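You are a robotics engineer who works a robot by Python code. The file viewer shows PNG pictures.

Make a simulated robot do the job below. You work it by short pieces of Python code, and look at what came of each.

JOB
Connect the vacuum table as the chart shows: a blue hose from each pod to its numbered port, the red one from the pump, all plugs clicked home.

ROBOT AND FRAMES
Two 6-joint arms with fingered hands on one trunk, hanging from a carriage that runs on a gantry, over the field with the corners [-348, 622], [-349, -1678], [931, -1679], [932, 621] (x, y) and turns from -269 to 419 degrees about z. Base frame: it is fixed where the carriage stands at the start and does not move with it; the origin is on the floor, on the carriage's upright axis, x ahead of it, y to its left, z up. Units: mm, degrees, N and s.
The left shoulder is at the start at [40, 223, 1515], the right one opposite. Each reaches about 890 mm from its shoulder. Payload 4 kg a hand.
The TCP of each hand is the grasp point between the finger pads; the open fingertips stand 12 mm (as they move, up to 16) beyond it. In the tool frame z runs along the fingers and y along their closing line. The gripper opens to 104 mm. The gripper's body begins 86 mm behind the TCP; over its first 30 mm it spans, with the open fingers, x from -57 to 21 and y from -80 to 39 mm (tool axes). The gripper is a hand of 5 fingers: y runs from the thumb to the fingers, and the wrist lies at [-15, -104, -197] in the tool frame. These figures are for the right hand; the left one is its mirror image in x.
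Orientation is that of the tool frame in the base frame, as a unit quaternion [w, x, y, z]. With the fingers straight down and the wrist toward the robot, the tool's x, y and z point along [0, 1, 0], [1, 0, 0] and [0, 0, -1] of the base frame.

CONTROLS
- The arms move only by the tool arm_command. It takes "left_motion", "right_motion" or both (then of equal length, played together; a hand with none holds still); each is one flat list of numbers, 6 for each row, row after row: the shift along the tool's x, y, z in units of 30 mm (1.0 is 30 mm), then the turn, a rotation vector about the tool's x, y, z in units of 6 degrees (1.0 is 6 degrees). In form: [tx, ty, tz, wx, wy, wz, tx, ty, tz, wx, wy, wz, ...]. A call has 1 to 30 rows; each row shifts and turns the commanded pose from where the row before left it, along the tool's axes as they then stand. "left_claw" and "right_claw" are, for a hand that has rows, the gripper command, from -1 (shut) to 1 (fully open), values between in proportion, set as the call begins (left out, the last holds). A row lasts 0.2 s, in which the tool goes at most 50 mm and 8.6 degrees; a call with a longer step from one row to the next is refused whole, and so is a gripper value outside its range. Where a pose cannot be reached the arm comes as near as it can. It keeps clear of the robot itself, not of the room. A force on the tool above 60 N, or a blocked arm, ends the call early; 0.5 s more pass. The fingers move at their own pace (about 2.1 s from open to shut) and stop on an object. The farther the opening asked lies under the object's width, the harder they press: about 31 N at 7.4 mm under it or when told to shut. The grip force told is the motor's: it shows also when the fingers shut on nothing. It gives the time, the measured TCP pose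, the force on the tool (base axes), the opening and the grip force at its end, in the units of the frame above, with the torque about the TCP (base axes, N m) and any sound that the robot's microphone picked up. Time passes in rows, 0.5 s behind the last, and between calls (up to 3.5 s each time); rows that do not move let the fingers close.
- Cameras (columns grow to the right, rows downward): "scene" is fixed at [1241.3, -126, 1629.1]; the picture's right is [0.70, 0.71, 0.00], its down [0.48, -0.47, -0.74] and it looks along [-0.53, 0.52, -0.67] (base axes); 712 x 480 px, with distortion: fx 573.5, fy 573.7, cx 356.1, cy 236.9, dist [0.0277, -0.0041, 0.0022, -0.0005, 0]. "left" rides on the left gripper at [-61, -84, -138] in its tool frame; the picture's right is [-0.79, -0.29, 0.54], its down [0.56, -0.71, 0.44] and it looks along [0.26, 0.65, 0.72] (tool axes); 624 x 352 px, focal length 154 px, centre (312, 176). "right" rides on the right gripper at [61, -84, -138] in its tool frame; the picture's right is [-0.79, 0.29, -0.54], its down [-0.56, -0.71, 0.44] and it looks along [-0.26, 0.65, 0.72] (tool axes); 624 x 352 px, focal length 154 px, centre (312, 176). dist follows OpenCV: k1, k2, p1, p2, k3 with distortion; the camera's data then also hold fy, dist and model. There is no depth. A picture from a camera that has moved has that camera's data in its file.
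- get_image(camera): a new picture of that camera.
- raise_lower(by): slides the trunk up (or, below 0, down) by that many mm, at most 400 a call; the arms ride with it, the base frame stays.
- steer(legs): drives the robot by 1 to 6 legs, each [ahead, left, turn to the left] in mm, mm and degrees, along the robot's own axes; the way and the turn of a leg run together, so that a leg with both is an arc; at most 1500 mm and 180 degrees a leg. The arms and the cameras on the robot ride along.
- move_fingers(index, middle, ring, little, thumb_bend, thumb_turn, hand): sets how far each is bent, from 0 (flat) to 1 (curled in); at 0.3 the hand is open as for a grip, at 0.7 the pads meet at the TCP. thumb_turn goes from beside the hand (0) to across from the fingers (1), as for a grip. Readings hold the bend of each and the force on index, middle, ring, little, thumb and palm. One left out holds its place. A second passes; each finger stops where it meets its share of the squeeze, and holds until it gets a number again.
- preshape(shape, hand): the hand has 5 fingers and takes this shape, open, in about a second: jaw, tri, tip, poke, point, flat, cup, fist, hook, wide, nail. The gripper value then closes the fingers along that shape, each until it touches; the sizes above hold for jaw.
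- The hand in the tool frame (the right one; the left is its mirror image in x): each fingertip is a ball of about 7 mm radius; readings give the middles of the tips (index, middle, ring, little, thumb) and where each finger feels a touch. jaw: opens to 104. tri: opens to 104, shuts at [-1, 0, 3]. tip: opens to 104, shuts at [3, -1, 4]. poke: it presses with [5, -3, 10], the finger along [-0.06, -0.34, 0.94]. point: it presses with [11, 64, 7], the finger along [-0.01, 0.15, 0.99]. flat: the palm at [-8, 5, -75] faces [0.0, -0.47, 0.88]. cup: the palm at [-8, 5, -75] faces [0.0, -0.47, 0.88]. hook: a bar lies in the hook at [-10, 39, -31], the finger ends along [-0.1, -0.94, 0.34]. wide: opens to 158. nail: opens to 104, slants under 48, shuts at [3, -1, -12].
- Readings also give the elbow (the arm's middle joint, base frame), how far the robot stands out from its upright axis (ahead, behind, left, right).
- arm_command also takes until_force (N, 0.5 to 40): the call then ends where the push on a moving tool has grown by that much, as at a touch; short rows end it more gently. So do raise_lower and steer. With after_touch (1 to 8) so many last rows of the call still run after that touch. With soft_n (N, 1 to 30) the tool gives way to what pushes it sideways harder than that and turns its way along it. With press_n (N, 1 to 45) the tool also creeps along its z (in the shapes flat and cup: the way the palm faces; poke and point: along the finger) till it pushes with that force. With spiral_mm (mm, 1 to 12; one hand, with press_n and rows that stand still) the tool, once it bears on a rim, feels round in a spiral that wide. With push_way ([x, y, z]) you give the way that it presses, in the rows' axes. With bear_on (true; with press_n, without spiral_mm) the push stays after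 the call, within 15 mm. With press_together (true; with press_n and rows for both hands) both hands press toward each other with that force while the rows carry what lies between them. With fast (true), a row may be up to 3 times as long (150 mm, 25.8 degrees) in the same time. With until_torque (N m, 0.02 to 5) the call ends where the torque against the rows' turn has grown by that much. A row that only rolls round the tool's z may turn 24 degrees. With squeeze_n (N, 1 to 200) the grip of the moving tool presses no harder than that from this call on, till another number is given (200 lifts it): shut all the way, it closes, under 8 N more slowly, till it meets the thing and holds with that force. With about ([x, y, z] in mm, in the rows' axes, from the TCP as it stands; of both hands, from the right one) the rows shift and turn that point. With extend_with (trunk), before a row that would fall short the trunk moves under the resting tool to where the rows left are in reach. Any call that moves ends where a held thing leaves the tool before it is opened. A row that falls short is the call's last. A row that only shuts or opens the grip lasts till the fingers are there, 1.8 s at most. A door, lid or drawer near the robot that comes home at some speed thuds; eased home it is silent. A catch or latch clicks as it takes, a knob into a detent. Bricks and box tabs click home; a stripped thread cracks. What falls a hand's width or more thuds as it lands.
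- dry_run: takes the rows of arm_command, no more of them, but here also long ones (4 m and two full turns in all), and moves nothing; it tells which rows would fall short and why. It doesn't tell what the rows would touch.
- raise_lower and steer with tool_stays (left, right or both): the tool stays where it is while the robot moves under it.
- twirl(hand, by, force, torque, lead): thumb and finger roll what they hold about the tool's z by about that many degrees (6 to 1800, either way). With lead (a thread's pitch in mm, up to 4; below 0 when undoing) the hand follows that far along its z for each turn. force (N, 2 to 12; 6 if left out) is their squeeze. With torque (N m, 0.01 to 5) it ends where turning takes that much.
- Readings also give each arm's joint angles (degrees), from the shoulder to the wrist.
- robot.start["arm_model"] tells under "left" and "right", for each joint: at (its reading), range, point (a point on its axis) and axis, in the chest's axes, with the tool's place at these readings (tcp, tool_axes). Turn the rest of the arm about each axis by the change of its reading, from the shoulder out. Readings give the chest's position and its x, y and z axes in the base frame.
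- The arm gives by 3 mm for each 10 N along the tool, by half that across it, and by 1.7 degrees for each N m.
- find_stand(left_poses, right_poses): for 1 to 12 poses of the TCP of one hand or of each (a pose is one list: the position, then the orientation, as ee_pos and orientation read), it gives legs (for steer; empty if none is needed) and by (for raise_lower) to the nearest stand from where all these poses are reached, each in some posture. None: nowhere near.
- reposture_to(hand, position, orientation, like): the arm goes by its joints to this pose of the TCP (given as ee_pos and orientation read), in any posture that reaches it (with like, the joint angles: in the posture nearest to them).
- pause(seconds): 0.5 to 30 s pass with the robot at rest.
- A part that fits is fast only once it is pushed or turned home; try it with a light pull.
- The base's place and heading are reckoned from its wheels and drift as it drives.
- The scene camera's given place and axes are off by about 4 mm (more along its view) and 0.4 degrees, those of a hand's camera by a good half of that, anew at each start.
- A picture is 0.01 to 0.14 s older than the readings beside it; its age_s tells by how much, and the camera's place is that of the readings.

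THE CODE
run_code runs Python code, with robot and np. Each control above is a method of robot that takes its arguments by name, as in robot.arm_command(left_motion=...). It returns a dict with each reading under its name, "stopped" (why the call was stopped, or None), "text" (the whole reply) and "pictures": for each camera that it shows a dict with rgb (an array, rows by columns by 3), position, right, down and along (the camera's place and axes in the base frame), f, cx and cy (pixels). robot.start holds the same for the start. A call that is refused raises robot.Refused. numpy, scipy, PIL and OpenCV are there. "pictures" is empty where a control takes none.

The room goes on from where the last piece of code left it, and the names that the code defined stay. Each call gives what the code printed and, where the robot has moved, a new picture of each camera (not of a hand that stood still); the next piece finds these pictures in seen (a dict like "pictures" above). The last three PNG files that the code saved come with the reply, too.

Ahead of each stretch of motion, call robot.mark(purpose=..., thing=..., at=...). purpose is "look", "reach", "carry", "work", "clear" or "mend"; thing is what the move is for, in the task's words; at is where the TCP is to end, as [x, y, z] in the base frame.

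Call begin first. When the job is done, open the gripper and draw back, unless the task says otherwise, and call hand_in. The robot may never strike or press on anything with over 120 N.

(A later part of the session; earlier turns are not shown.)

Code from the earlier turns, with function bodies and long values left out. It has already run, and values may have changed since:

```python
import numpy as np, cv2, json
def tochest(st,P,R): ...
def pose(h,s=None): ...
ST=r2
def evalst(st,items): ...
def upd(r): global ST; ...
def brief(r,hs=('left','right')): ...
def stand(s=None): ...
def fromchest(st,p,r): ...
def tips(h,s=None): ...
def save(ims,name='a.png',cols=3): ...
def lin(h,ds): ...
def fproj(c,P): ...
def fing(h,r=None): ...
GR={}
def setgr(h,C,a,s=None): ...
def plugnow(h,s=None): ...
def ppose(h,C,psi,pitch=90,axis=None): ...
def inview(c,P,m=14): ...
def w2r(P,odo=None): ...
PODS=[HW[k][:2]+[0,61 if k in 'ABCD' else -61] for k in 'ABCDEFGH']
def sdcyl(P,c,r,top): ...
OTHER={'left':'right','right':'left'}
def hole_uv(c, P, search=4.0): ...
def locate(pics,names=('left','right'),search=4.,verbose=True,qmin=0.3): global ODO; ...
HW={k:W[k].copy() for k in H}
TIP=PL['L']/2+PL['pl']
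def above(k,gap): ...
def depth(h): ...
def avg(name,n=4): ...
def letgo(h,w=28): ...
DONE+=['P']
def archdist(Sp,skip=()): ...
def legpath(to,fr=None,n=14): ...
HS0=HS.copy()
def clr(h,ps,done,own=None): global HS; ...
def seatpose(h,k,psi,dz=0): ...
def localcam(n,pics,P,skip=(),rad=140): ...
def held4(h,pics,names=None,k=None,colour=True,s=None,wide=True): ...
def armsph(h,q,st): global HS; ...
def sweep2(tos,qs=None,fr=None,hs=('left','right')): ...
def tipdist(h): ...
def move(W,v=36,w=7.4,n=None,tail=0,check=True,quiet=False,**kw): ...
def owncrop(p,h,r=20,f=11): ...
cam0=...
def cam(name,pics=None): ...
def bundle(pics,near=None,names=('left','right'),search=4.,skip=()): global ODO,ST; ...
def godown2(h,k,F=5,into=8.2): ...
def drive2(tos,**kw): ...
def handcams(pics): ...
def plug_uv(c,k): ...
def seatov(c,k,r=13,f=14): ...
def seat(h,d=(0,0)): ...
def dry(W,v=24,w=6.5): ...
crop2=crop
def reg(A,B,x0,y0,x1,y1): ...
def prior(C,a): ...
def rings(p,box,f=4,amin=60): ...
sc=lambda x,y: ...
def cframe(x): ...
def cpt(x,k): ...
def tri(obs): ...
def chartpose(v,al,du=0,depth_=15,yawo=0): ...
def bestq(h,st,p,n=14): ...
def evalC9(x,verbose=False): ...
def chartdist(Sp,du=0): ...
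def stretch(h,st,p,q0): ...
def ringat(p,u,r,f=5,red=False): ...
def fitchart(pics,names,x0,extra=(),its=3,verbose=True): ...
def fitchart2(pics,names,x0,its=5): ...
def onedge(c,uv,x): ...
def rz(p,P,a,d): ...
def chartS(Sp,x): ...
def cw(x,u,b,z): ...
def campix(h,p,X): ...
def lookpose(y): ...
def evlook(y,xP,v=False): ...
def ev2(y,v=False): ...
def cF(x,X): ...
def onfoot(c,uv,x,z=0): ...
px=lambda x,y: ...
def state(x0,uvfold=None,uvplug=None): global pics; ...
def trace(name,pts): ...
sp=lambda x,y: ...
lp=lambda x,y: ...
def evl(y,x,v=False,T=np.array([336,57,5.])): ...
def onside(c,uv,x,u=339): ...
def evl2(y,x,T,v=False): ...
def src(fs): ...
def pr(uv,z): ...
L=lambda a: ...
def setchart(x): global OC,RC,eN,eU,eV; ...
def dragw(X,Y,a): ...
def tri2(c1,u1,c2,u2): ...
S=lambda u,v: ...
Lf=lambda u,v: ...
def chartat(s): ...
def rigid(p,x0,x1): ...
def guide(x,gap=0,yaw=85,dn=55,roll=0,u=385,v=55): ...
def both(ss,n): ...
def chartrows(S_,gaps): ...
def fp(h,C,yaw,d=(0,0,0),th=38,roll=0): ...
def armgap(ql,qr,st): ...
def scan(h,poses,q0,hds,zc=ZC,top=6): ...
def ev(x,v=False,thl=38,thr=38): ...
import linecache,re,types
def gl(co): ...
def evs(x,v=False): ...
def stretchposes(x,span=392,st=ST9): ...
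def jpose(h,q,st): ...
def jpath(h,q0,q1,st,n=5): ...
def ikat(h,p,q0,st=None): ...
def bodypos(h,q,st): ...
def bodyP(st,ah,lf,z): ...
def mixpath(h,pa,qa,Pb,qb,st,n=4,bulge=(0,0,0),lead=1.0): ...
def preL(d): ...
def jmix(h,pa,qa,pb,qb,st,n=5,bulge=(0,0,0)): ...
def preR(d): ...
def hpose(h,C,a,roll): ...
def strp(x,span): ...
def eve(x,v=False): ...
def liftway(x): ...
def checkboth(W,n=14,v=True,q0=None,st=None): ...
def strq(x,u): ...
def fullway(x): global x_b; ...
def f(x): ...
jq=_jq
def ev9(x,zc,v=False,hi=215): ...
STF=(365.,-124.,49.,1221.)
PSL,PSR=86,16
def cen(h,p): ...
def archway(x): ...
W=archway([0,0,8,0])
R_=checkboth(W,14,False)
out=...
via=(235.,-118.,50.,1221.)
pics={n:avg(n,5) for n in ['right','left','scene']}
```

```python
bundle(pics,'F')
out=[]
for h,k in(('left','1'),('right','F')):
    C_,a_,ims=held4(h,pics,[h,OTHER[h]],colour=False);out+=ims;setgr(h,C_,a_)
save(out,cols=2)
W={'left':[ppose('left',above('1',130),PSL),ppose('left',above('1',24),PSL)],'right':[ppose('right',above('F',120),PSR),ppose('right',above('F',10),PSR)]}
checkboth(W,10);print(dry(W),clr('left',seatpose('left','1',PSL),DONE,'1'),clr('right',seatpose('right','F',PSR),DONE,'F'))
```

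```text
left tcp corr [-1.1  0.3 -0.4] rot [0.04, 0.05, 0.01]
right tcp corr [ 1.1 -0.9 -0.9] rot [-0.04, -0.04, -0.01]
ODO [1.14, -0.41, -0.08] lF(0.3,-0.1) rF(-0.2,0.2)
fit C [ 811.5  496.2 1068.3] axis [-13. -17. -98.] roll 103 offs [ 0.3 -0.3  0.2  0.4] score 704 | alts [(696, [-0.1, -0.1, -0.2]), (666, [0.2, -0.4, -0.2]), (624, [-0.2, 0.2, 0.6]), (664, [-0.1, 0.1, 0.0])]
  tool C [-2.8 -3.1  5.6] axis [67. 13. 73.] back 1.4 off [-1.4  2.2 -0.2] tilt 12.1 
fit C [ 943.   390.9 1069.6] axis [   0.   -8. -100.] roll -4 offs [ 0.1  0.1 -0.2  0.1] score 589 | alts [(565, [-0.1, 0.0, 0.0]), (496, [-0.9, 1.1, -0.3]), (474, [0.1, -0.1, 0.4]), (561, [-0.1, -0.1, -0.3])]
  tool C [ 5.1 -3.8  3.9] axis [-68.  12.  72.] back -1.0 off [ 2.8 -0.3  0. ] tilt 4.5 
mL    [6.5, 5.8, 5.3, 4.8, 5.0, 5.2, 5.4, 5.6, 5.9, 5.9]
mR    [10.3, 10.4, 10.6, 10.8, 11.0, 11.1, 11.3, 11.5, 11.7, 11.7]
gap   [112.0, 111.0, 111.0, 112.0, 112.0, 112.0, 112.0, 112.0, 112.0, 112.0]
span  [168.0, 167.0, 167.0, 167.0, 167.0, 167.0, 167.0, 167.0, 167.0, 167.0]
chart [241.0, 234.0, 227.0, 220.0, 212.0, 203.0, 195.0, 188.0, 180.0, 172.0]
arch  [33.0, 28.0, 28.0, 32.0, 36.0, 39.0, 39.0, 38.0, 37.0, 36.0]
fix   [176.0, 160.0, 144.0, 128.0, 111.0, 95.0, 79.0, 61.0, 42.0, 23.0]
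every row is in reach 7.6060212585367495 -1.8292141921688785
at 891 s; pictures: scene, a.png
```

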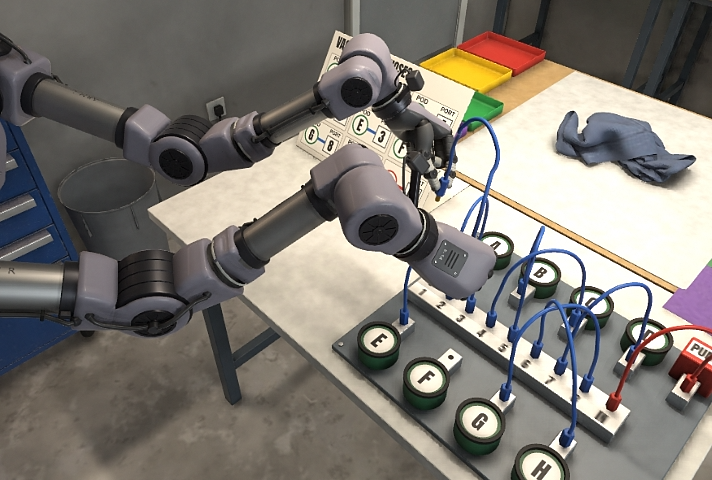

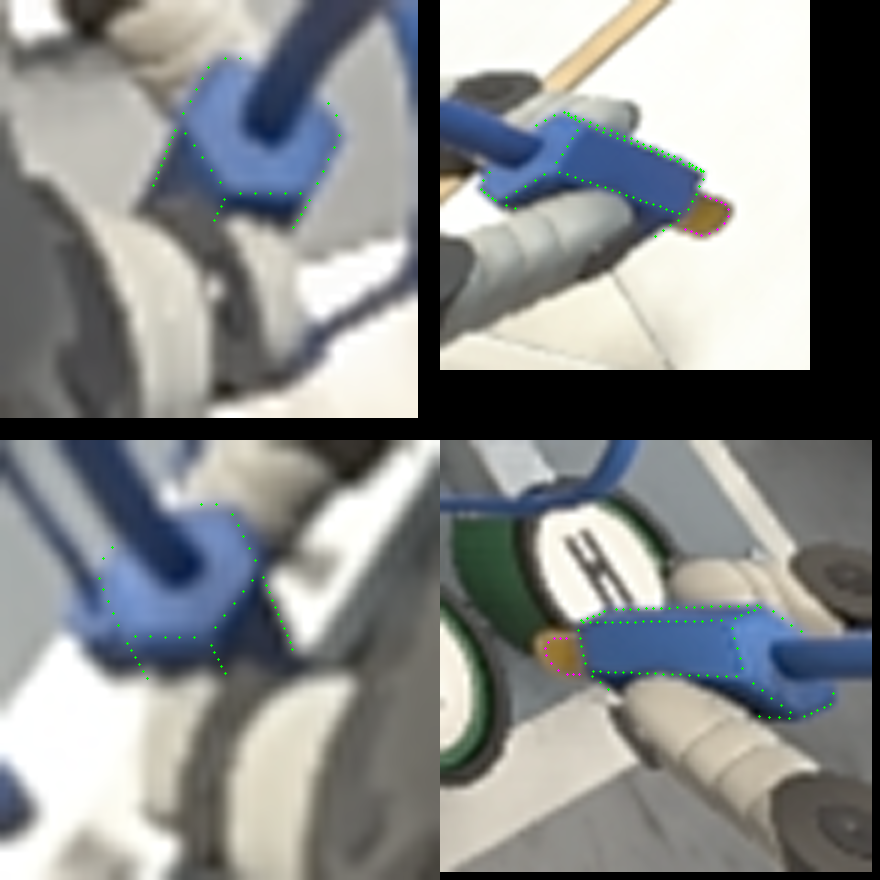

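```python
for ps in(-30,-15,0,15,30,40,50,60,75):
    p=seatpose('right','F',ps);P_=p[0]+(HS0[:,:3])@p[1].T
    dp=np.array([sdcyl(P_,c_,37,846) for c_ in PODS]).min(0)-HS0[:,3];j=dp.argmin()
    m,q=evalst(stand(),[('right',[p],jq('right'))]);S_=armsph('right',q[0],stand())
    print(ps,'clr %.1f'%clr('right',p,DONE,'F'),'pod %.1f'%dp[j],HS0[j],np.round(P_[j]),'marg %.1f arch %.0f'%(m,archdist(S_)))
print(PODS)
print(np.array(ST['right_fingertips']))
```

```text
-30 clr -2.0 pod -2.0 [-49.   14.5 -46.5   7.5] [924. 318. 852.] marg 2.3 arch 14
-15 clr -2.0 pod -2.0 [-49.   14.5 -46.5   7.5] [944. 315. 852.] marg 3.4 arch 36
0 clr -2.0 pod -2.0 [-49.   14.5 -46.5   7.5] [964. 317. 852.] marg 6.3 arch 45
15 clr -2.0 pod -2.0 [-49.   14.5 -46.5   7.5] [982. 324. 852.] marg 11.6 arch 37
30 clr 3.7 pod 3.7 [-45.   -3.6 -47.    7. ] [982. 329. 857.] marg 13.4 arch 36
40 clr 3.5 pod 3.5 [-49.   14.5 -46.5   7.5] [1007.  346.  852.] marg 9.1 arch 30
50 clr 2.2 pod 2.2 [ -0.5 -21.    3.    8. ] [938. 374. 853.] marg -3.6 arch 37
60 clr 1.2 pod 1.2 [ -0.5 -21.    3.    8. ] [941. 373. 853.] marg -6.5 arch 50
75 clr -1.3 pod 0.7 [ -0.5 -21.    3.    8. ] [946. 373. 853.] marg -11.6 arch 67
[array([840.5, 660.7]), array([946.1, 660.3]), array([1051.,  660.]), array([1156.1,  659.5]), array([840.4, 330.4]), array([945.7, 330.4]), array([1050.8,  330. ]), array([1155.9,  329.7])]
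[[  7.   10.7   4.1]
 [ -9.9  -1.1 -58. ]
 [-27.1  -4.4 -66.1]
 [-43.   -7.1 -71. ]
 [  0.6 -12.9   3.2]]
at 891 s; pictures: none, as the robot has not moved
```

```python
for ps in(32,35,38): ev9([*stand()[:3],82,ps],stand()[3],True,hi=140)
PSL,PSR=82,35
W={'left':[ppose('left',above('1',130),85),ppose('left',above('1',26),PSL)],'right':[ppose('right',above('F',120),24),ppose('right',above('F',12),PSR)]}
R_=checkboth(W,10,False);print(R_.min(0))
robot.mark(purpose='carry',thing='blue hose for pod F and port 1',at=[float(x) for x in W['right'][-1][0]])
r=move(W,v=20,w=5,tail=1);print('dist',tipdist('left'),tipdist('right'))
pics={n:avg(n,6) for n in ['right','left','scene']}
```

```text
[ 365. -123.   49.   82.   32.] 1219.6 m 6.1 13.4 arch 30 35 clear 8 4 chart 152 gap 144 views(1:cam,scene;F:cam,scene) [ 12.  11.  11. -21.] [ 44. -15.  51.  -6. -48.  58.] [ 51.  -5.  43.  21. -50.  30.]
[ 365. -123.   49.   82.   35.] 1219.6 m 6.1 12.4 arch 30 33 clear 8 5 chart 152 gap 145 views(1:cam,scene;F:cam,scene) [ 12.  11.  11. -25.] [ 44. -15.  51.  -6. -48.  58.] [ 54.  -4.  39.  25. -51.  26.]
[ 365. -123.   49.   82.   38.] 1219.6 m 6.1 10.7 arch 30 31 clear 8 4 chart 152 gap 146 views(1:cam,scene;F:cam,scene) [ 13.  11.  12. -21.] [ 44. -15.  51.  -6. -48.  58.] [ 57.  -4.  34.  29. -50.  20.]
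[  5.2  10.9 117.5 166.9 168.9  27.8  27.2]
t 894.2 stopped: None | base [368.1, -122.6, 49.1] chest [365.8, -123.8, 1220.4]
  left pos [810.7, 499.0, 897.0] F [0.9, -1.0, -0.3] M [0.01, 0.0, 0.01] w 7.6 grip 21.6 ff [22.6, 0.0, 0.0, 0.1, 22.7, 0.0] q [ 45.1 -15.1  57.2  -6.4 -54.5  57.6]
  right pos [952.0, 389.6, 878.3] F [-0.2, 0.3, -0.7] M [0.03, -0.03, 0.03] w 11.5 grip 11.4 ff [10.4, 0.0, 0.0, 0.1, 10.3, 0.1] q [ 53.2  -4.9  44.6  23.  -54.9  28.9]
   > left_touch: [[-5.5, 6.7, 4.7], -, -, -, [-0.9, -7.4, 2.1]]
   > right_touch: [[5.2, 7.0, 2.0], -, -, -, [0.7, -6.9, 2.9]]
   > left joints allow a turn about the tool's z of: [80.0, -50.0]
   > right joints allow a turn about the tool's z of: [30.0, -30.0]
dist 22.61503924383065 24.468959928856762
at 894 s; pictures: scene, right, left
```

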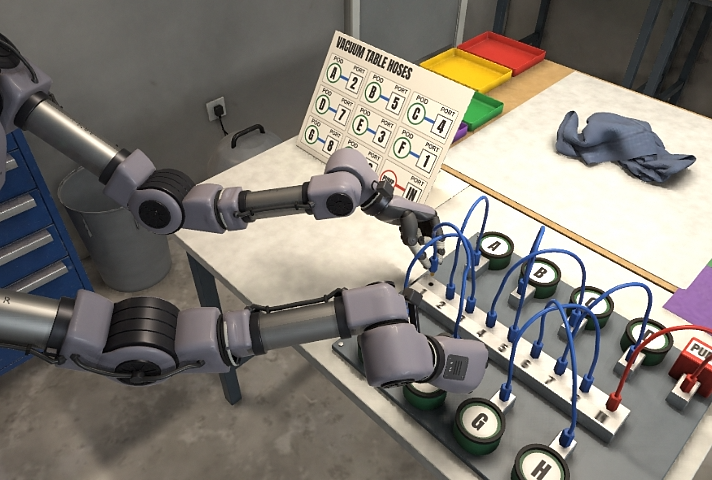

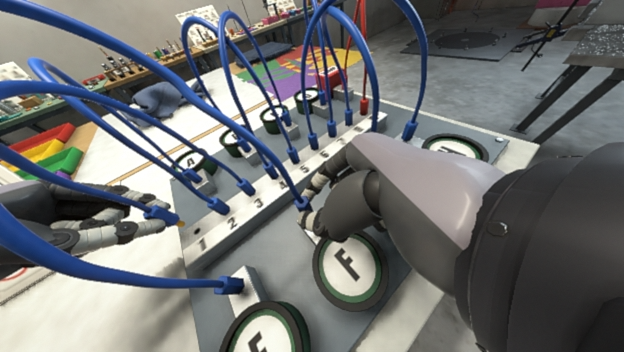

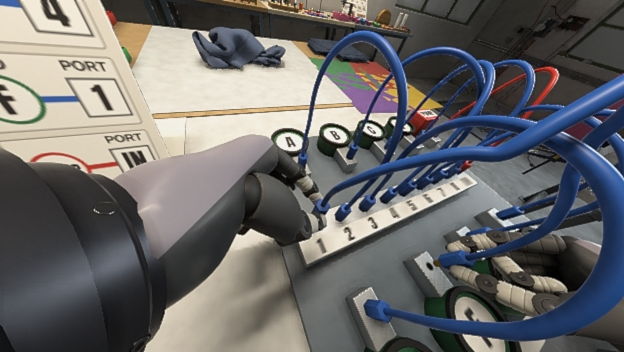

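```python
bundle(pics,'F')
C_,a_,ims=held4('right',pics,['right','left'],'F',colour=False,wide=False);setgr('right',C_,a_)
c_=localcam('left',pics,w2r(HW['F']))[0];u=np.round(fproj(c_,w2r(HW['F'])+[0,0,12])[0]).astype(int)
print('hole F residual',hole_uv(cam('left',pics),w2r(HW['F']),4.)[:2],fproj(cam('left',pics),w2r(HW['F'])))
C2,a2,ims2=held4('left',pics,['left','right','scene'],'1',colour=False,wide=False)
save(ims+[crop2(pics['left'],u[0]-22,u[1]-22,u[0]+22,u[1]+22,10)]+ims2)
```

```text
left tcp corr [-1.1  0.1 -0.3] rot [0.03, 0.05, 0.01]
right tcp corr [ 0.  -1.1  0.3] rot [-0.04, -0.03, -0.0]
ODO [-1.03, 0.44, -0.05] lF(0.1,-0.0) r1(-0.2,0.4)
fit C [946.9 391.9 879.3] axis [  -3.    1. -100.] roll 14 offs [ 0.1 -0.  -0.2 -0. ] score 539 | alts [(506, [-0.0, -0.1, 0.1]), (427, [0.2, 0.2, -0.1])]
  tool C [ 4.4 -2.4  3.6] axis [-66.  11.  74.] back -0.6 off [ 1.3  0.3 -0. ] tilt 1.8 tip-hole [-0.7  1.9 10.8]
  local left [0.08, -0.02] 1
hole F residual (array([429.3, 266. ]), np.float32(0.7290239)) [[429.2 266. ]]
fit C [816.1 496.  892.7] axis [  -0.   -0. -100.] roll 100 offs [ 0.  -0.5  0.1  0.3 -0.   0.5] score 660 | alts [(595, [-0.1, 0.3, 0.0]), (610, [-0.0, -0.1, -0.1])]
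  tool C [-2.2 -1.6  7.8] axis [67. 13. 73.] back 3.6 off [-2.5  1.2  0. ] tilt 0.2 tip-hole [-0.5  1.3 24.2]
at 894 s; pictures: a.png
```

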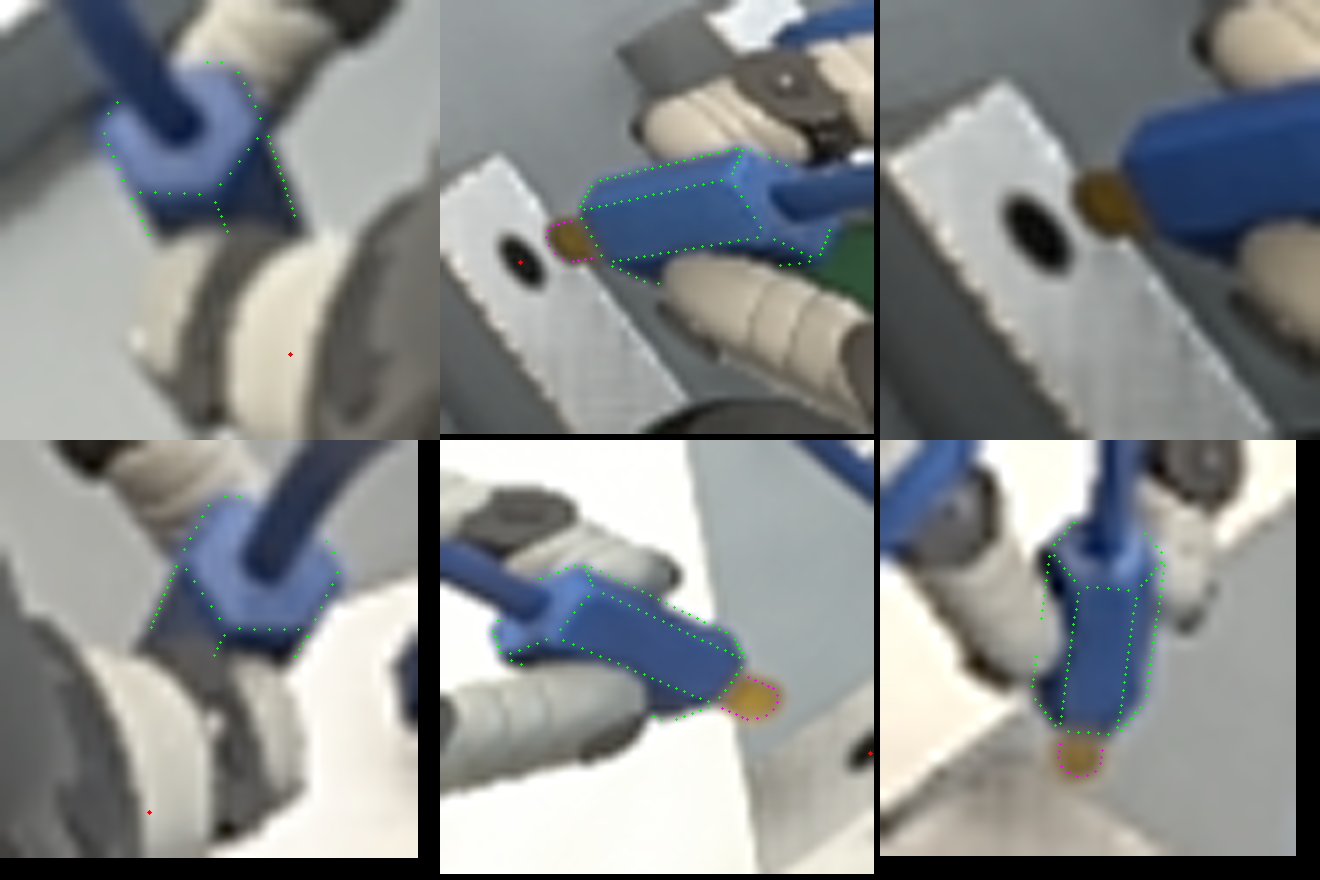

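```python
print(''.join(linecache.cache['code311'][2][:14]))
for n in('left','right'):
    c_=cam0(n,pics) 
    for k in('E','2','3','4','G','A'):
        if inview(c_,w2r(HW[k]),15):
            uv,fill,d1,d2=plug_uv(cam(n,pics),k);print(n,k,'fill %.2f'%fill,np.round(d1,2),np.round(d2,2))
bundle(pics,'F',plugs=('left','right'))
C_,a_,ims=held4('right',pics,['right','left'],'F',colour=False,wide=False)
C2,a2,ims2=held4('left',pics,['left','right','scene'],'1',colour=False,wide=False)
```

```text
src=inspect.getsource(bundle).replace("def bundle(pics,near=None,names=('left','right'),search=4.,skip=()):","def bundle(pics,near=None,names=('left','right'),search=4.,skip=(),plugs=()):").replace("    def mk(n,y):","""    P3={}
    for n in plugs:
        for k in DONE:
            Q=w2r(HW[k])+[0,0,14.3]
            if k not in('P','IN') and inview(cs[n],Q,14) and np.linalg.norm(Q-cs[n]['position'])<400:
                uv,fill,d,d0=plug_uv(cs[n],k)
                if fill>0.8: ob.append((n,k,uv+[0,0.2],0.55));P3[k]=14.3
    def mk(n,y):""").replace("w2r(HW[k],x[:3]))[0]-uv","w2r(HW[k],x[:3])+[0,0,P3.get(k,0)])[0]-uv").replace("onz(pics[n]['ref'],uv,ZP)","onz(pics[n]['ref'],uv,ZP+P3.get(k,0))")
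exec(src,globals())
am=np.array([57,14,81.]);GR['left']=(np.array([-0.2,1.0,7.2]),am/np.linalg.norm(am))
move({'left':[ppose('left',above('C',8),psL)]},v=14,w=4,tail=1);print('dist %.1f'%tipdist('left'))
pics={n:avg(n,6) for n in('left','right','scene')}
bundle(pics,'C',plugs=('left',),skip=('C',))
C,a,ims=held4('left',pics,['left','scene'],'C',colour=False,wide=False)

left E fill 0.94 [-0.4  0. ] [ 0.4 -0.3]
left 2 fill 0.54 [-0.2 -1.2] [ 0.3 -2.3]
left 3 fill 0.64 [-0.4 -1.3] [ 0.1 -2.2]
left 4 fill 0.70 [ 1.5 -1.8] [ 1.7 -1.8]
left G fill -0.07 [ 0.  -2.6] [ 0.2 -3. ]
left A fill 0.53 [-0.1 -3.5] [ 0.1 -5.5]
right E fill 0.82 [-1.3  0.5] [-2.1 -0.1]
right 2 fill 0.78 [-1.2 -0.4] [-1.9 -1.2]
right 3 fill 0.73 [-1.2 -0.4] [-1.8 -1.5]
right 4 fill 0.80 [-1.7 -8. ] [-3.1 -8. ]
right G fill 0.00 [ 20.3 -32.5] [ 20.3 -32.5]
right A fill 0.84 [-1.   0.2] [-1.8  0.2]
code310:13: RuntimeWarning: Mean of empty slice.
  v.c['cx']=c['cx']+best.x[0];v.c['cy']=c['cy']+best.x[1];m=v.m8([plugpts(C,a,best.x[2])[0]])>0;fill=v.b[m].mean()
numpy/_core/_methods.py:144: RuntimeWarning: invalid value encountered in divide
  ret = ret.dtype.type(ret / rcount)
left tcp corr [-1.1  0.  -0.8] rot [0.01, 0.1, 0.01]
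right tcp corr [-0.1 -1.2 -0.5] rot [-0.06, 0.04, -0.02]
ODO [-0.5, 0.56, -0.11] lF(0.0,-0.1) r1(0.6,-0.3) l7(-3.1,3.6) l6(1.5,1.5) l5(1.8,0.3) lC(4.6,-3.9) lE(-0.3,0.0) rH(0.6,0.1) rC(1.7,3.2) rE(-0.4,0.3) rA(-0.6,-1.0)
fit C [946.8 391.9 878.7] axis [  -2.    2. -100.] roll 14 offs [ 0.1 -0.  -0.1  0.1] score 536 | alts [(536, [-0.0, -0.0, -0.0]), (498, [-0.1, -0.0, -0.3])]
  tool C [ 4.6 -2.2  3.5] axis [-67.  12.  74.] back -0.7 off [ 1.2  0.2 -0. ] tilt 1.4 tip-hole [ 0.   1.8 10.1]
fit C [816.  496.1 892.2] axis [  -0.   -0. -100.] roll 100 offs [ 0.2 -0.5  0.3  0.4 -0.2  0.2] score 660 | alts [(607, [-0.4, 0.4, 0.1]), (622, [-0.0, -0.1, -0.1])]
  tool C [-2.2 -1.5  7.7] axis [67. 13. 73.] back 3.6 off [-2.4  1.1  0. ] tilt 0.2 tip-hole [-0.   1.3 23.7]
at 894 s; pictures: none, as the robot has not moved
```

```python
setgr('right',C_,a_);setgr('left',C2,a2)
r=godown2('right','F')
pics={n:avg(n,4) for n in ['right','left']}
c_=cam('left',pics);u=np.round(fproj(c_,w2r(HW['F'])+[0,0,14])[0]).astype(int)
save([crop2(pics['left'],u[0]-25,u[1]-25,u[0]+25,u[1]+25,10),owncrop(pics,'right',r=30,f=8)])
```

```text
err [ -0.   -1.8 -10.1]
t 896.3 stopped: None | base [368.0, -122.6, 49.1] chest [365.6, -123.9, 1220.4]
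  right pos [951.1, 388.1, 863.0] F [-2.0, -0.9, 2.2] M [-0.02, 0.03, 0.01] w 10.9 grip 25.1 ff [17.6, 0.0, 0.1, 0.0, 19.6, 0.0] q [ 53.2  -4.7  41.6  24.2 -52.3  27.3]
   > left_touch: [[-4.6, 5.9, 4.4], -, -, -, [-1.6, -7.9, 2.4]]
   > right_touch: [[5.3, 7.3, 3.2], -, -, -, [-0.4, -6.9, 3.8]]
   > right joints allow a turn about the tool's z of: [30.0, -30.0]
depth 4.7 tiperr [ 0.8 -1.5  4.7] dist 22.7
at 896 s; pictures: scene, right, a.png
```

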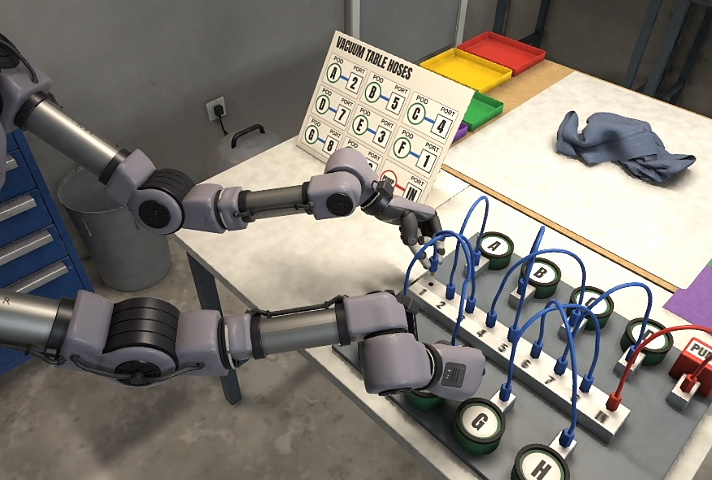

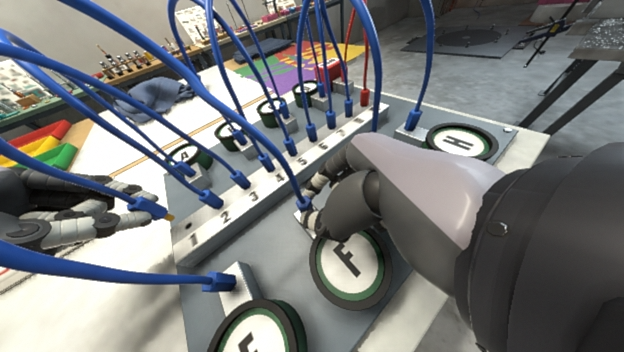

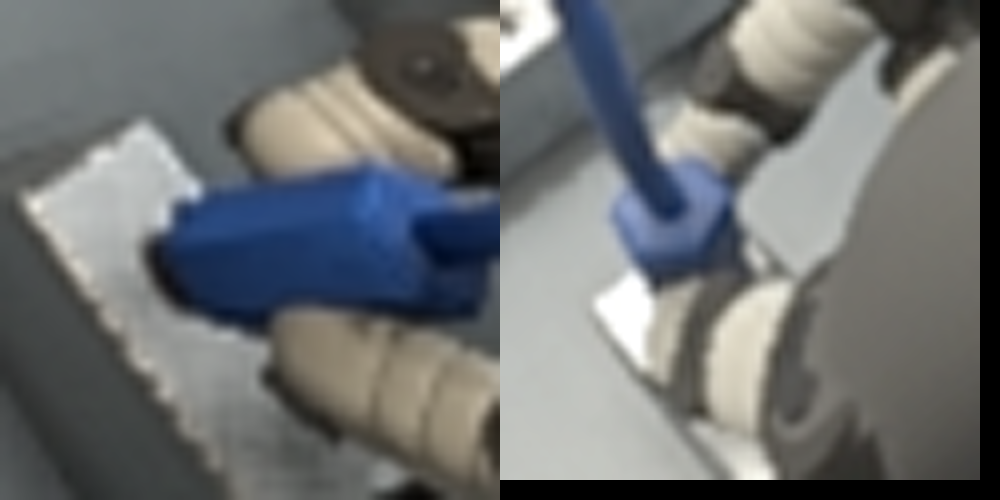

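```python
pics={n:avg(n,6) for n in ['right','left']}
bundle(pics,'F',skip=('F',),plugs=('left','right'))
C_,a_,ims=held4('right',pics,['right','left'],'F',colour=False,wide=False);save(ims)
print(plugnow('right'),tips('right')[[0,4]],ST['right_mean force'])
```

```text
left tcp corr [-1.2 -0.1 -0.2] rot [0.02, 0.03, -0.1]
right tcp corr [-0.2 -0.6 -2.4] rot [-0.04, 0.01, 0.03]
ODO [-0.07, 1.23, -0.3] r1(0.8,-0.1) l7(-0.6,2.3) l6(1.7,2.3) lC(6.3,-5.0) lE(0.4,-0.3) rH(0.3,-0.0) rC(1.3,2.2) rE(-0.6,0.2) r2(-0.3,0.7) rA(-0.0,-1.2)
fit C [946.3 389.3 862.6] axis [  -1.    4. -100.] roll 22 offs [0.  0.1 0.  0.1] score 435 | alts [(403, [-0.1, 0.0, -0.0]), (388, [-0.7, 0.0, -0.0])]
  tool C [ 4.1 -2.9  1.6] axis [-65.  13.  74.] back -3.0 off [ 2.5  0.5 -0. ] tilt 2.2 tip-hole [-0.1 -0.3 -5.9]
Traceback (most recent call last):
  File "code549", line 4, in <module>
    print(plugnow('right'),tips('right')[[0,4]],ST['right_mean force'])
                                                ~~^^^^^^^^^^^^^^^^^^^^
KeyError: 'right_mean force'
at 896 s; pictures: a.png
```

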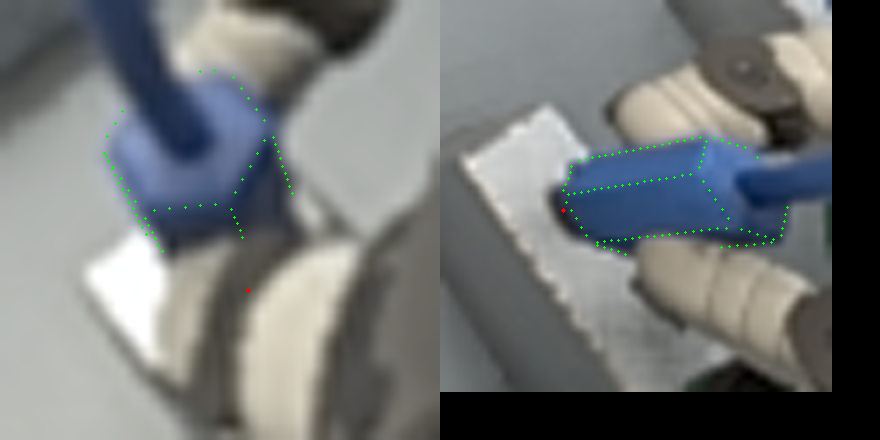

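```python
ok=seat('right')
print(ok,tips('right')[[0,4]],'dist %.1f'%tipdist('right'))
pics={n:avg(n,4) for n in ['right','left']}
c_=cam('left',pics);u=np.round(fproj(c_,w2r(HW['F'])+[0,0,14])[0]).astype(int)
save([crop2(pics['left'],u[0]-25,u[1]-25,u[0]+25,u[1]+25,10),owncrop(pics,'right',r=30,f=8)])
```

```text
t 898.9 stopped: None | base [368.0, -122.6, 49.1] chest [366.1, -123.5, 1220.5]
  right pos [951.7, 389.3, 854.1] F [-6.5, -5.3, 19.2] M [-0.13, 0.19, 0.01] w 9.1 grip 28.4 ff [24.7, 0.0, 0.1, 0.0, 33.1, 0.0] q [ 53.9  -4.6  38.7  25.6 -49.9  25.7]
   > left_touch: [[-5.2, 5.9, 3.8], -, -, -, [-1.4, -8.5, 2.5]]
   > right_touch: [[5.1, 4.7, 2.4], -, -, -, [-0.9, -9.3, 2.6]]
   > right joints allow a turn about the tool's z of: [30.0, -20.0]
   > heard: snap
right tips [5.5 7.6 3.5] [ -2.4 -12.9   1.8] bend [0.7, 1.0, 1.0, 1.0, 0.65, 1.0] ff [24.7, 0.0, 0.1, 0.0, 33.1, 0.0] w 9.1 grip 28.4 ['right_touch: [[5.1, 4.7, 2.4], -, -, -, [-0.9, -9.3, 2.6]]']
depth 13.6
pull 13.5 mm: F [-1.7, 3.5, -0.4] depth 13.6 -> 12.1 w 8.8 []
True [[952.7 399.3 856.6]
 [940.7 380.8 851.7]] dist 22.6
at 900 s; pictures: scene, right, a.png
```

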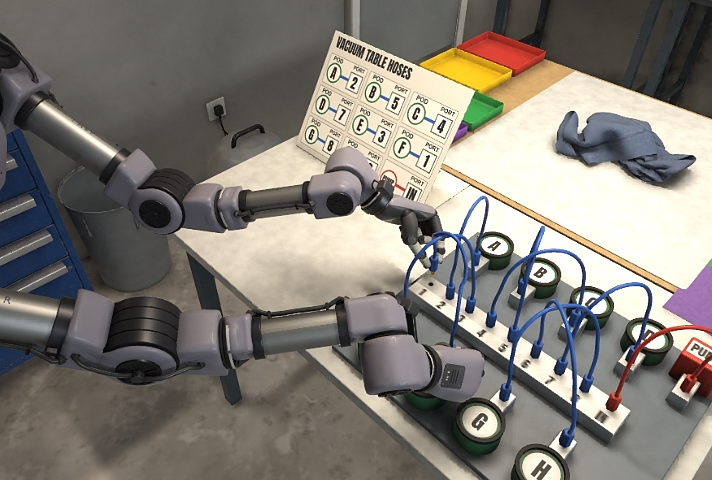

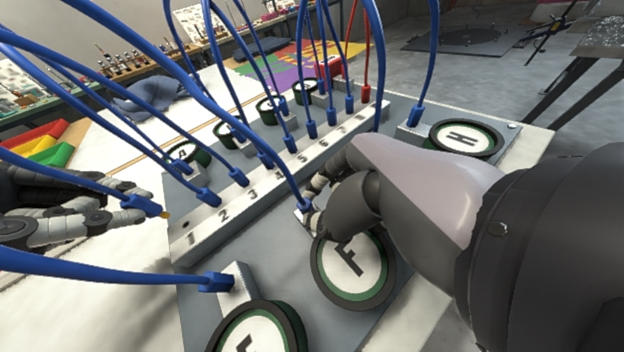

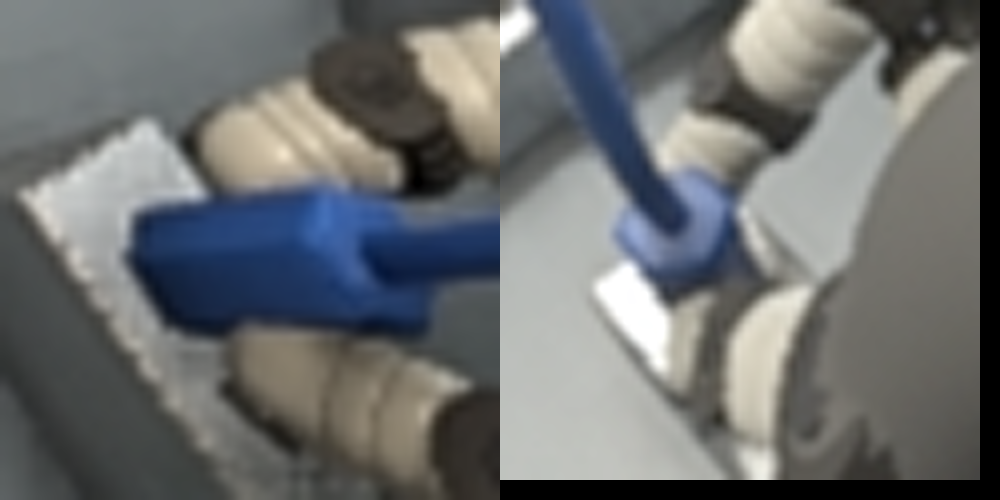

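```python
r=upd(robot.arm_command(right_motion=lin('right',[(0,0,1.5)]*3+[(0,0,0)]*2)));brief(r,['right']);print('depth %.1f'%depth('right'))
pics={n:avg(n,4) for n in ['right','left']}
c_=cam('left',pics)
save([crop2(pics['left'],u[0]-25,u[1]-25,u[0]+25,u[1]+25,10),seatov(c_,'F',r=18)])
```

```text
t 901.3 stopped: None | base [368.1, -122.6, 49.1] chest [365.8, -123.6, 1220.3]
  right pos [948.4, 387.2, 857.3] F [1.4, 4.3, -8.6] M [-0.07, 0.05, -0.01] w 7.3 grip 27.8 ff [28.0, 0.0, 0.1, 0.1, 24.6, 0.0] q [ 53.2  -4.8  40.9  24.5 -51.8  26.5]
   > left_touch: [[-5.0, 6.3, 4.1], -, -, -, [0.0, -8.0, 2.6]]
   > right_touch: [[5.2, 7.4, 3.1], -, -, -, [-3.1, -6.5, 2.5]]
   > right joints allow a turn about the tool's z of: [30.0, -20.0]
depth 10.4
at 901 s; pictures: scene, a.png
```

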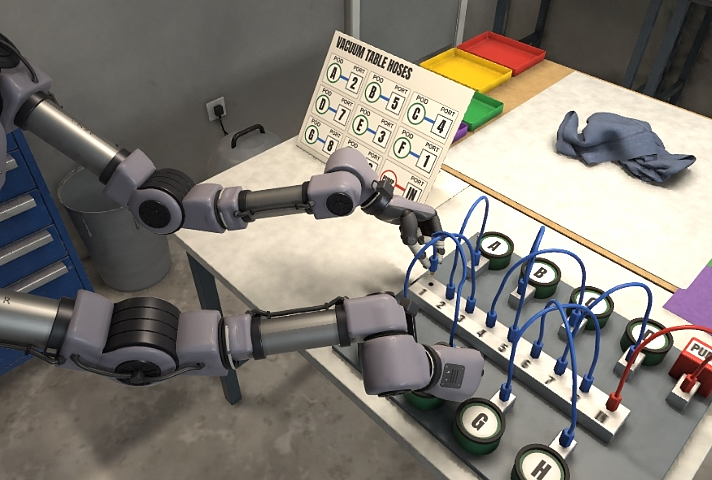

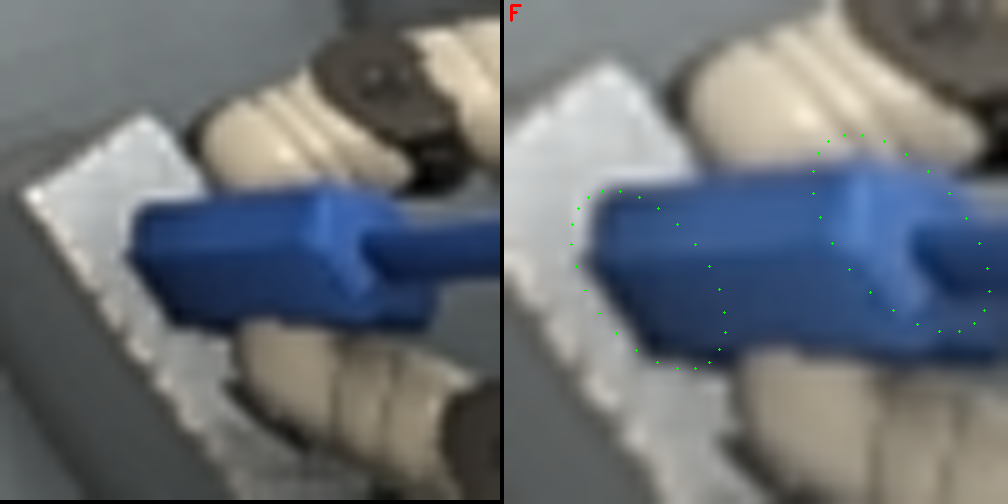

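```python
DONE.append('F')
robot.mark(purpose='clear',thing='blue hose plug in pod F',at=[float(x) for x in pose('right')[0]])
oR=letgo('right',23);fing('right')
robot.mark(purpose='carry',thing='blue hose plug to port 1',at=[float(x) for x in ppose('left',above('1',9),PSL)[0]])
pics={n:avg(n,5) for n in ['right','left','scene']}
bundle(pics,'1',plugs=('left','right'))
C2,a2,ims2=held4('left',pics,['left','right','scene'],'1',colour=False,wide=False);setgr('left',C2,a2)
move({'left':[ppose('left',above('1',9),PSL)]},v=8,w=3,tail=1);print('dist %.1f'%tipdist('left'))
pics={n:avg(n,6) for n in ['right','left','scene']}
bundle(pics,'1',plugs=('left','right'))
C2,a2,ims2=held4('left',pics,['left','right','scene'],'1',colour=False,wide=False)
C3,a3,_=held4('left',pics,['left','right'],'1',colour=False,wide=False)
save(ims2)
```

```text
open 24.2 903.6
right tips [ 7.1 17.1  4.2] [ -0.9 -20.2   2.9] bend [0.62, 0.93, 0.96, 0.97, 0.61, 1.0] ff [0.1, 0.0, 0.1, 0.1, 0.0, 0.0] w 24.2 grip 0.1 []
left tcp corr [-0.3  0.  -0.2] rot [0.0, 0.03, -0.06]
right tcp corr [ 0.4 -1.3 -2.7] rot [-0.06, 0.06, 0.05]
ODO [0.11, 1.66, -0.36] r1(1.0,-0.7) l7(-11.6,3.2) l6(0.1,2.1) lC(4.1,2.8) lE(0.2,-0.1) lF(0.1,-0.9) rH(0.0,-0.3) rB(0.4,-0.3) r4(7.1,18.3) rC(0.9,1.4) rE(-0.6,0.1) r2(-0.1,0.2) rA(-1.0,-1.5)
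fit C [815.7 495.6 893. ] axis [  -2.    1. -100.] roll 101 offs [ 0.1 -0.3  0.6  0.9 -0.5  0.3] score 760 | alts [(711, [-0.0, -0.0, -0.0]), (706, [0.4, -0.0, -0.3])]
  tool C [-2.  -2.3  6.9] axis [69. 13. 71.] back 2.6 off [-1.   1.8  0. ] tilt 1.3 tip-hole [-0.1  1.7 24.5]
t 904.8 stopped: None | base [368.1, -122.6, 49.1] chest [365.1, -123.2, 1219.9]
  left pos [808.7, 497.6, 881.6] F [-0.2, 1.0, 0.2] M [0.0, 0.01, 0.02] w 7.5 grip 22.5 ff [22.5, 0.0, 0.0, 0.0, 22.6, 0.0] q [ 43.9 -14.7  56.4  -5.3 -51.9  57.4]
   > left_touch: [[-5.1, 6.3, 3.7], -, -, -, [-1.4, -8.5, 3.5]]
   > left joints allow a turn about the tool's z of: [70.0, -50.0]
dist 22.0
left tcp corr [-0.4  0.1 -2.1] rot [-0.04, 0.08, -0.1]
right tcp corr [ 0.2 -0.7 -2.3] rot [-0.0, 0.04, 0.07]
ODO [-0.04, 1.51, -0.38] r1(0.3,-0.1) l7(-5.6,2.5) l6(0.7,0.5) l5(-1.7,2.0) lC(3.9,0.9) lE(0.1,-0.0) lF(-0.4,-0.9) rH(0.3,0.1) rB(3.0,-6.5) r4(3.5,1.2) rC(0.8,2.3) rE(-1.2,0.5) r2(-0.8,1.1) rA(-0.5,-0.7)
fit C [814.5 494.  877.8] axis [   1.   -1. -100.] roll 100 offs [ 0.1 -0.4  0.3  0.4 -0.3 -0.1] score 691 | alts [(674, [-0.0, -0.1, -0.1]), (641, [0.3, -0.0, -0.7])]
  tool C [-3.4 -2.6  6.1] axis [68. 13. 73.] back 1.1 off [-1.4  1.9 -0. ] tilt 0.6 tip-hole [-0.6 -0.5  9.2]
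fit C [814.5 494.2 877.8] axis [   0.   -0. -100.] roll 100 offs [ 0.1 -0.3  0.2  0.5] score 529 | alts [(513, [0.1, -0.6, -0.2]), (481, [0.5, -0.4, -0.6])]
  tool C [-3.4 -2.3  6.1] axis [68. 13. 72.] back 1.2 off [-1.4  1.7 -0. ] tilt 0.3 tip-hole [-0.7 -0.1  9.2]
at 905 s; pictures: scene, right, left, a.png
```

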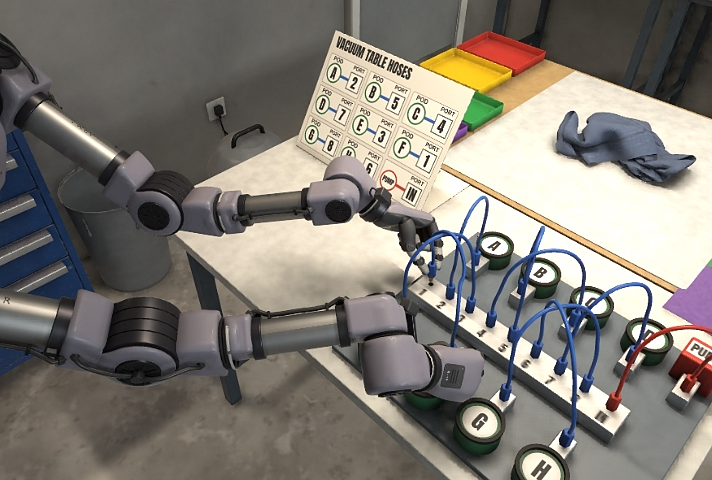

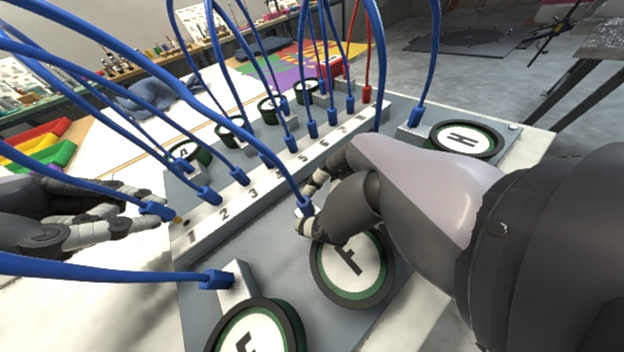

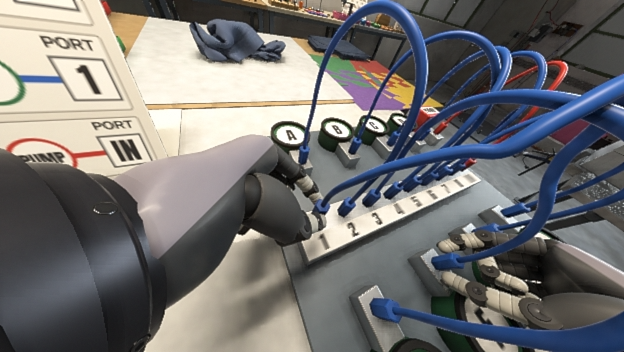

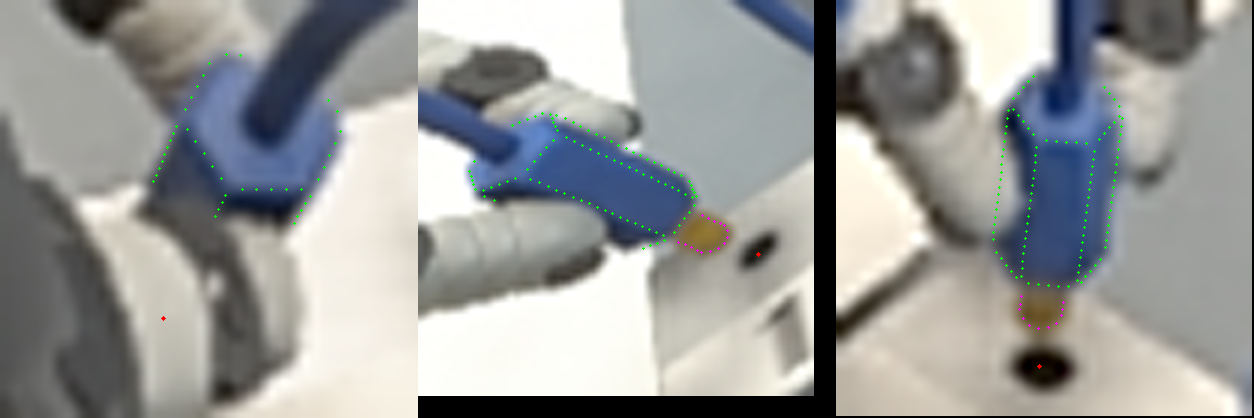

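```python
setgr('left',(C2+C3)/2,(a2+a3)/np.linalg.norm(a2+a3))
r=godown2('left','1')
pics={n:avg(n,5) for n in ['right','left','scene']}
bundle(pics,'1',skip=('1',),plugs=('left','right'))
C2,a2,ims2=held4('left',pics,['left','right','scene'],'1',colour=False,wide=False);save(ims2)
```

```text
err [ 0.7  0.3 -9.2]
t 906.6 stopped: None | base [368.0, -122.6, 49.1] chest [365.1, -123.1, 1219.9]
  left pos [809.5, 498.5, 864.9] F [-0.7, -0.9, 3.0] M [-0.02, -0.04, -0.02] w 7.8 grip 22.7 ff [22.8, 0.0, 0.0, 0.0, 23.4, 0.0] q [ 43.9 -14.4  53.5  -5.  -48.9  57.5]
   > left_touch: [[-4.9, 6.0, 3.8], -, -, -, [-2.4, -8.8, 2.9]]
   > left joints allow a turn about the tool's z of: [70.0, -50.0]
depth 5.4 tiperr [-0.6 -0.5  5.4] dist 22.4
left tcp corr [-0.2  0.2 -0.3] rot [-0.02, 0.08, 0.02]
right tcp corr [ 0.8 -1.1 -2.3] rot [-0.01, 0.02, -0.01]
ODO [0.43, 1.03, -0.2] l7(-0.8,-1.2) l6(0.7,0.5) l5(-3.1,3.3) lC(1.5,0.7) lE(0.2,0.1) lF(-0.7,-0.6) rH(1.1,0.3) rB(-2.3,-29.2) rC(1.2,2.1) rE(-0.2,0.3) r2(0.1,0.7) rA(-1.0,-0.8)
fit C [815.7 495.6 862.6] axis [  -2.   -1. -100.] roll 103 offs [ 0.1  0.1  0.5  0.  -0.2 -0.1] score 528 | alts [(517, [0.0, -0.0, -0.0]), (506, [0.1, -0.1, -0.4])]
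  tool C [-3.4 -1.9  6.4] axis [70. 12. 71.] back 2.1 off [-2.1  1.3  0. ] tilt 1.2 tip-hole [ 0.2  1.  -6. ]
at 907 s; pictures: scene, left, a.png
```

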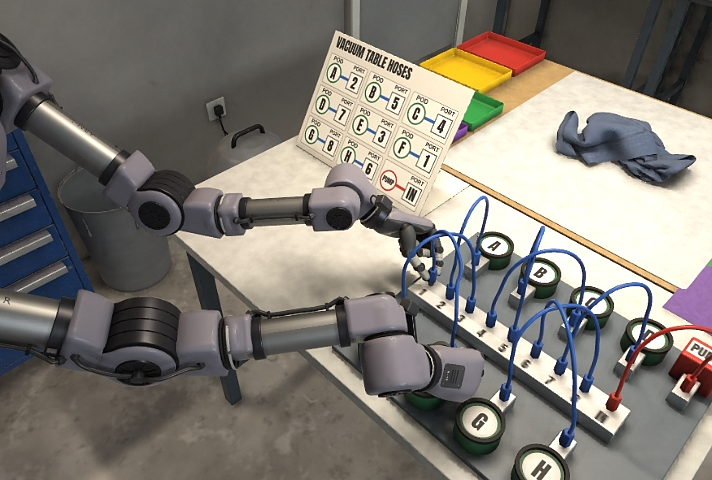

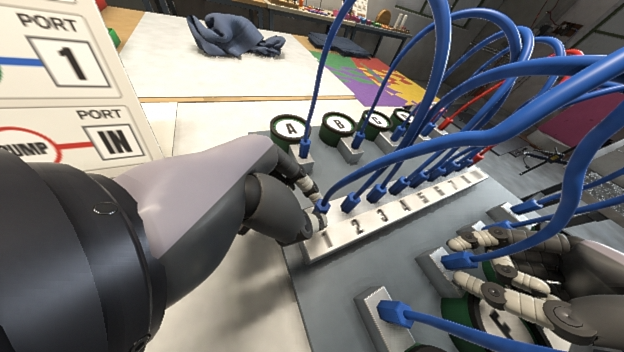

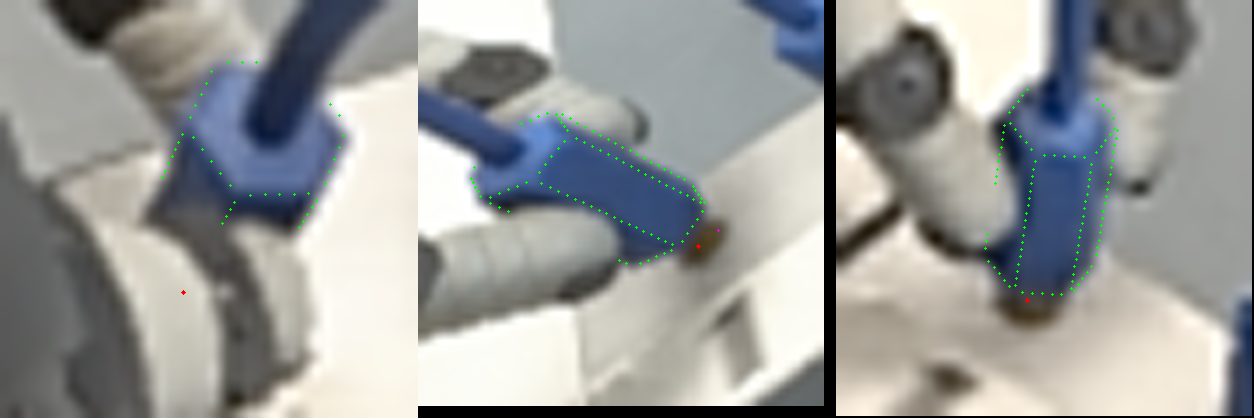

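```python
ok=seat('left');print(ok,'dist %.1f'%tipdist('left'))
pics={n:avg(n,4) for n in ['right','left','scene']}
save([seatov(cam('right',pics),'1',r=18),seatov(cam('scene',pics),'1',r=18),owncrop(pics,'left',r=30,f=8)])
```

```text
t 909.1 stopped: None | base [368.1, -122.6, 49.1] chest [365.4, -122.9, 1220.0]
  left pos [811.8, 500.3, 856.3] F [-3.3, -5.4, 18.9] M [-0.17, -0.02, -0.05] w 7.9 grip 27.9 ff [25.6, 0.1, 0.0, 0.0, 33.0, 0.0] q [ 43.7 -14.1  51.7  -4.4 -46.3  57.4]
   > left_touch: [[-4.8, 5.0, 2.5], -, -, -, [-0.1, -8.7, 3.0]]
   > left joints allow a turn about the tool's z of: [60.0, -40.0]
   > heard: snap
left tips [-6.   8.3  3.2] [  1.5 -12.5   3.1] bend [0.7, 1.0, 1.0, 1.0, 0.66, 1.0] ff [25.6, 0.1, 0.0, 0.0, 33.0, 0.0] w 7.9 grip 27.9 ['left_touch: [[-4.8, 5.0, 2.5], -, -, -, [-0.1, -8.7, 3.0]]']
depth 13.9
pull 13.3 mm: F [1.7, 0.1, 0.0] depth 13.9 -> 11.4 w 7.9 []
True dist 22.3
at 910 s; pictures: scene, left, a.png
```

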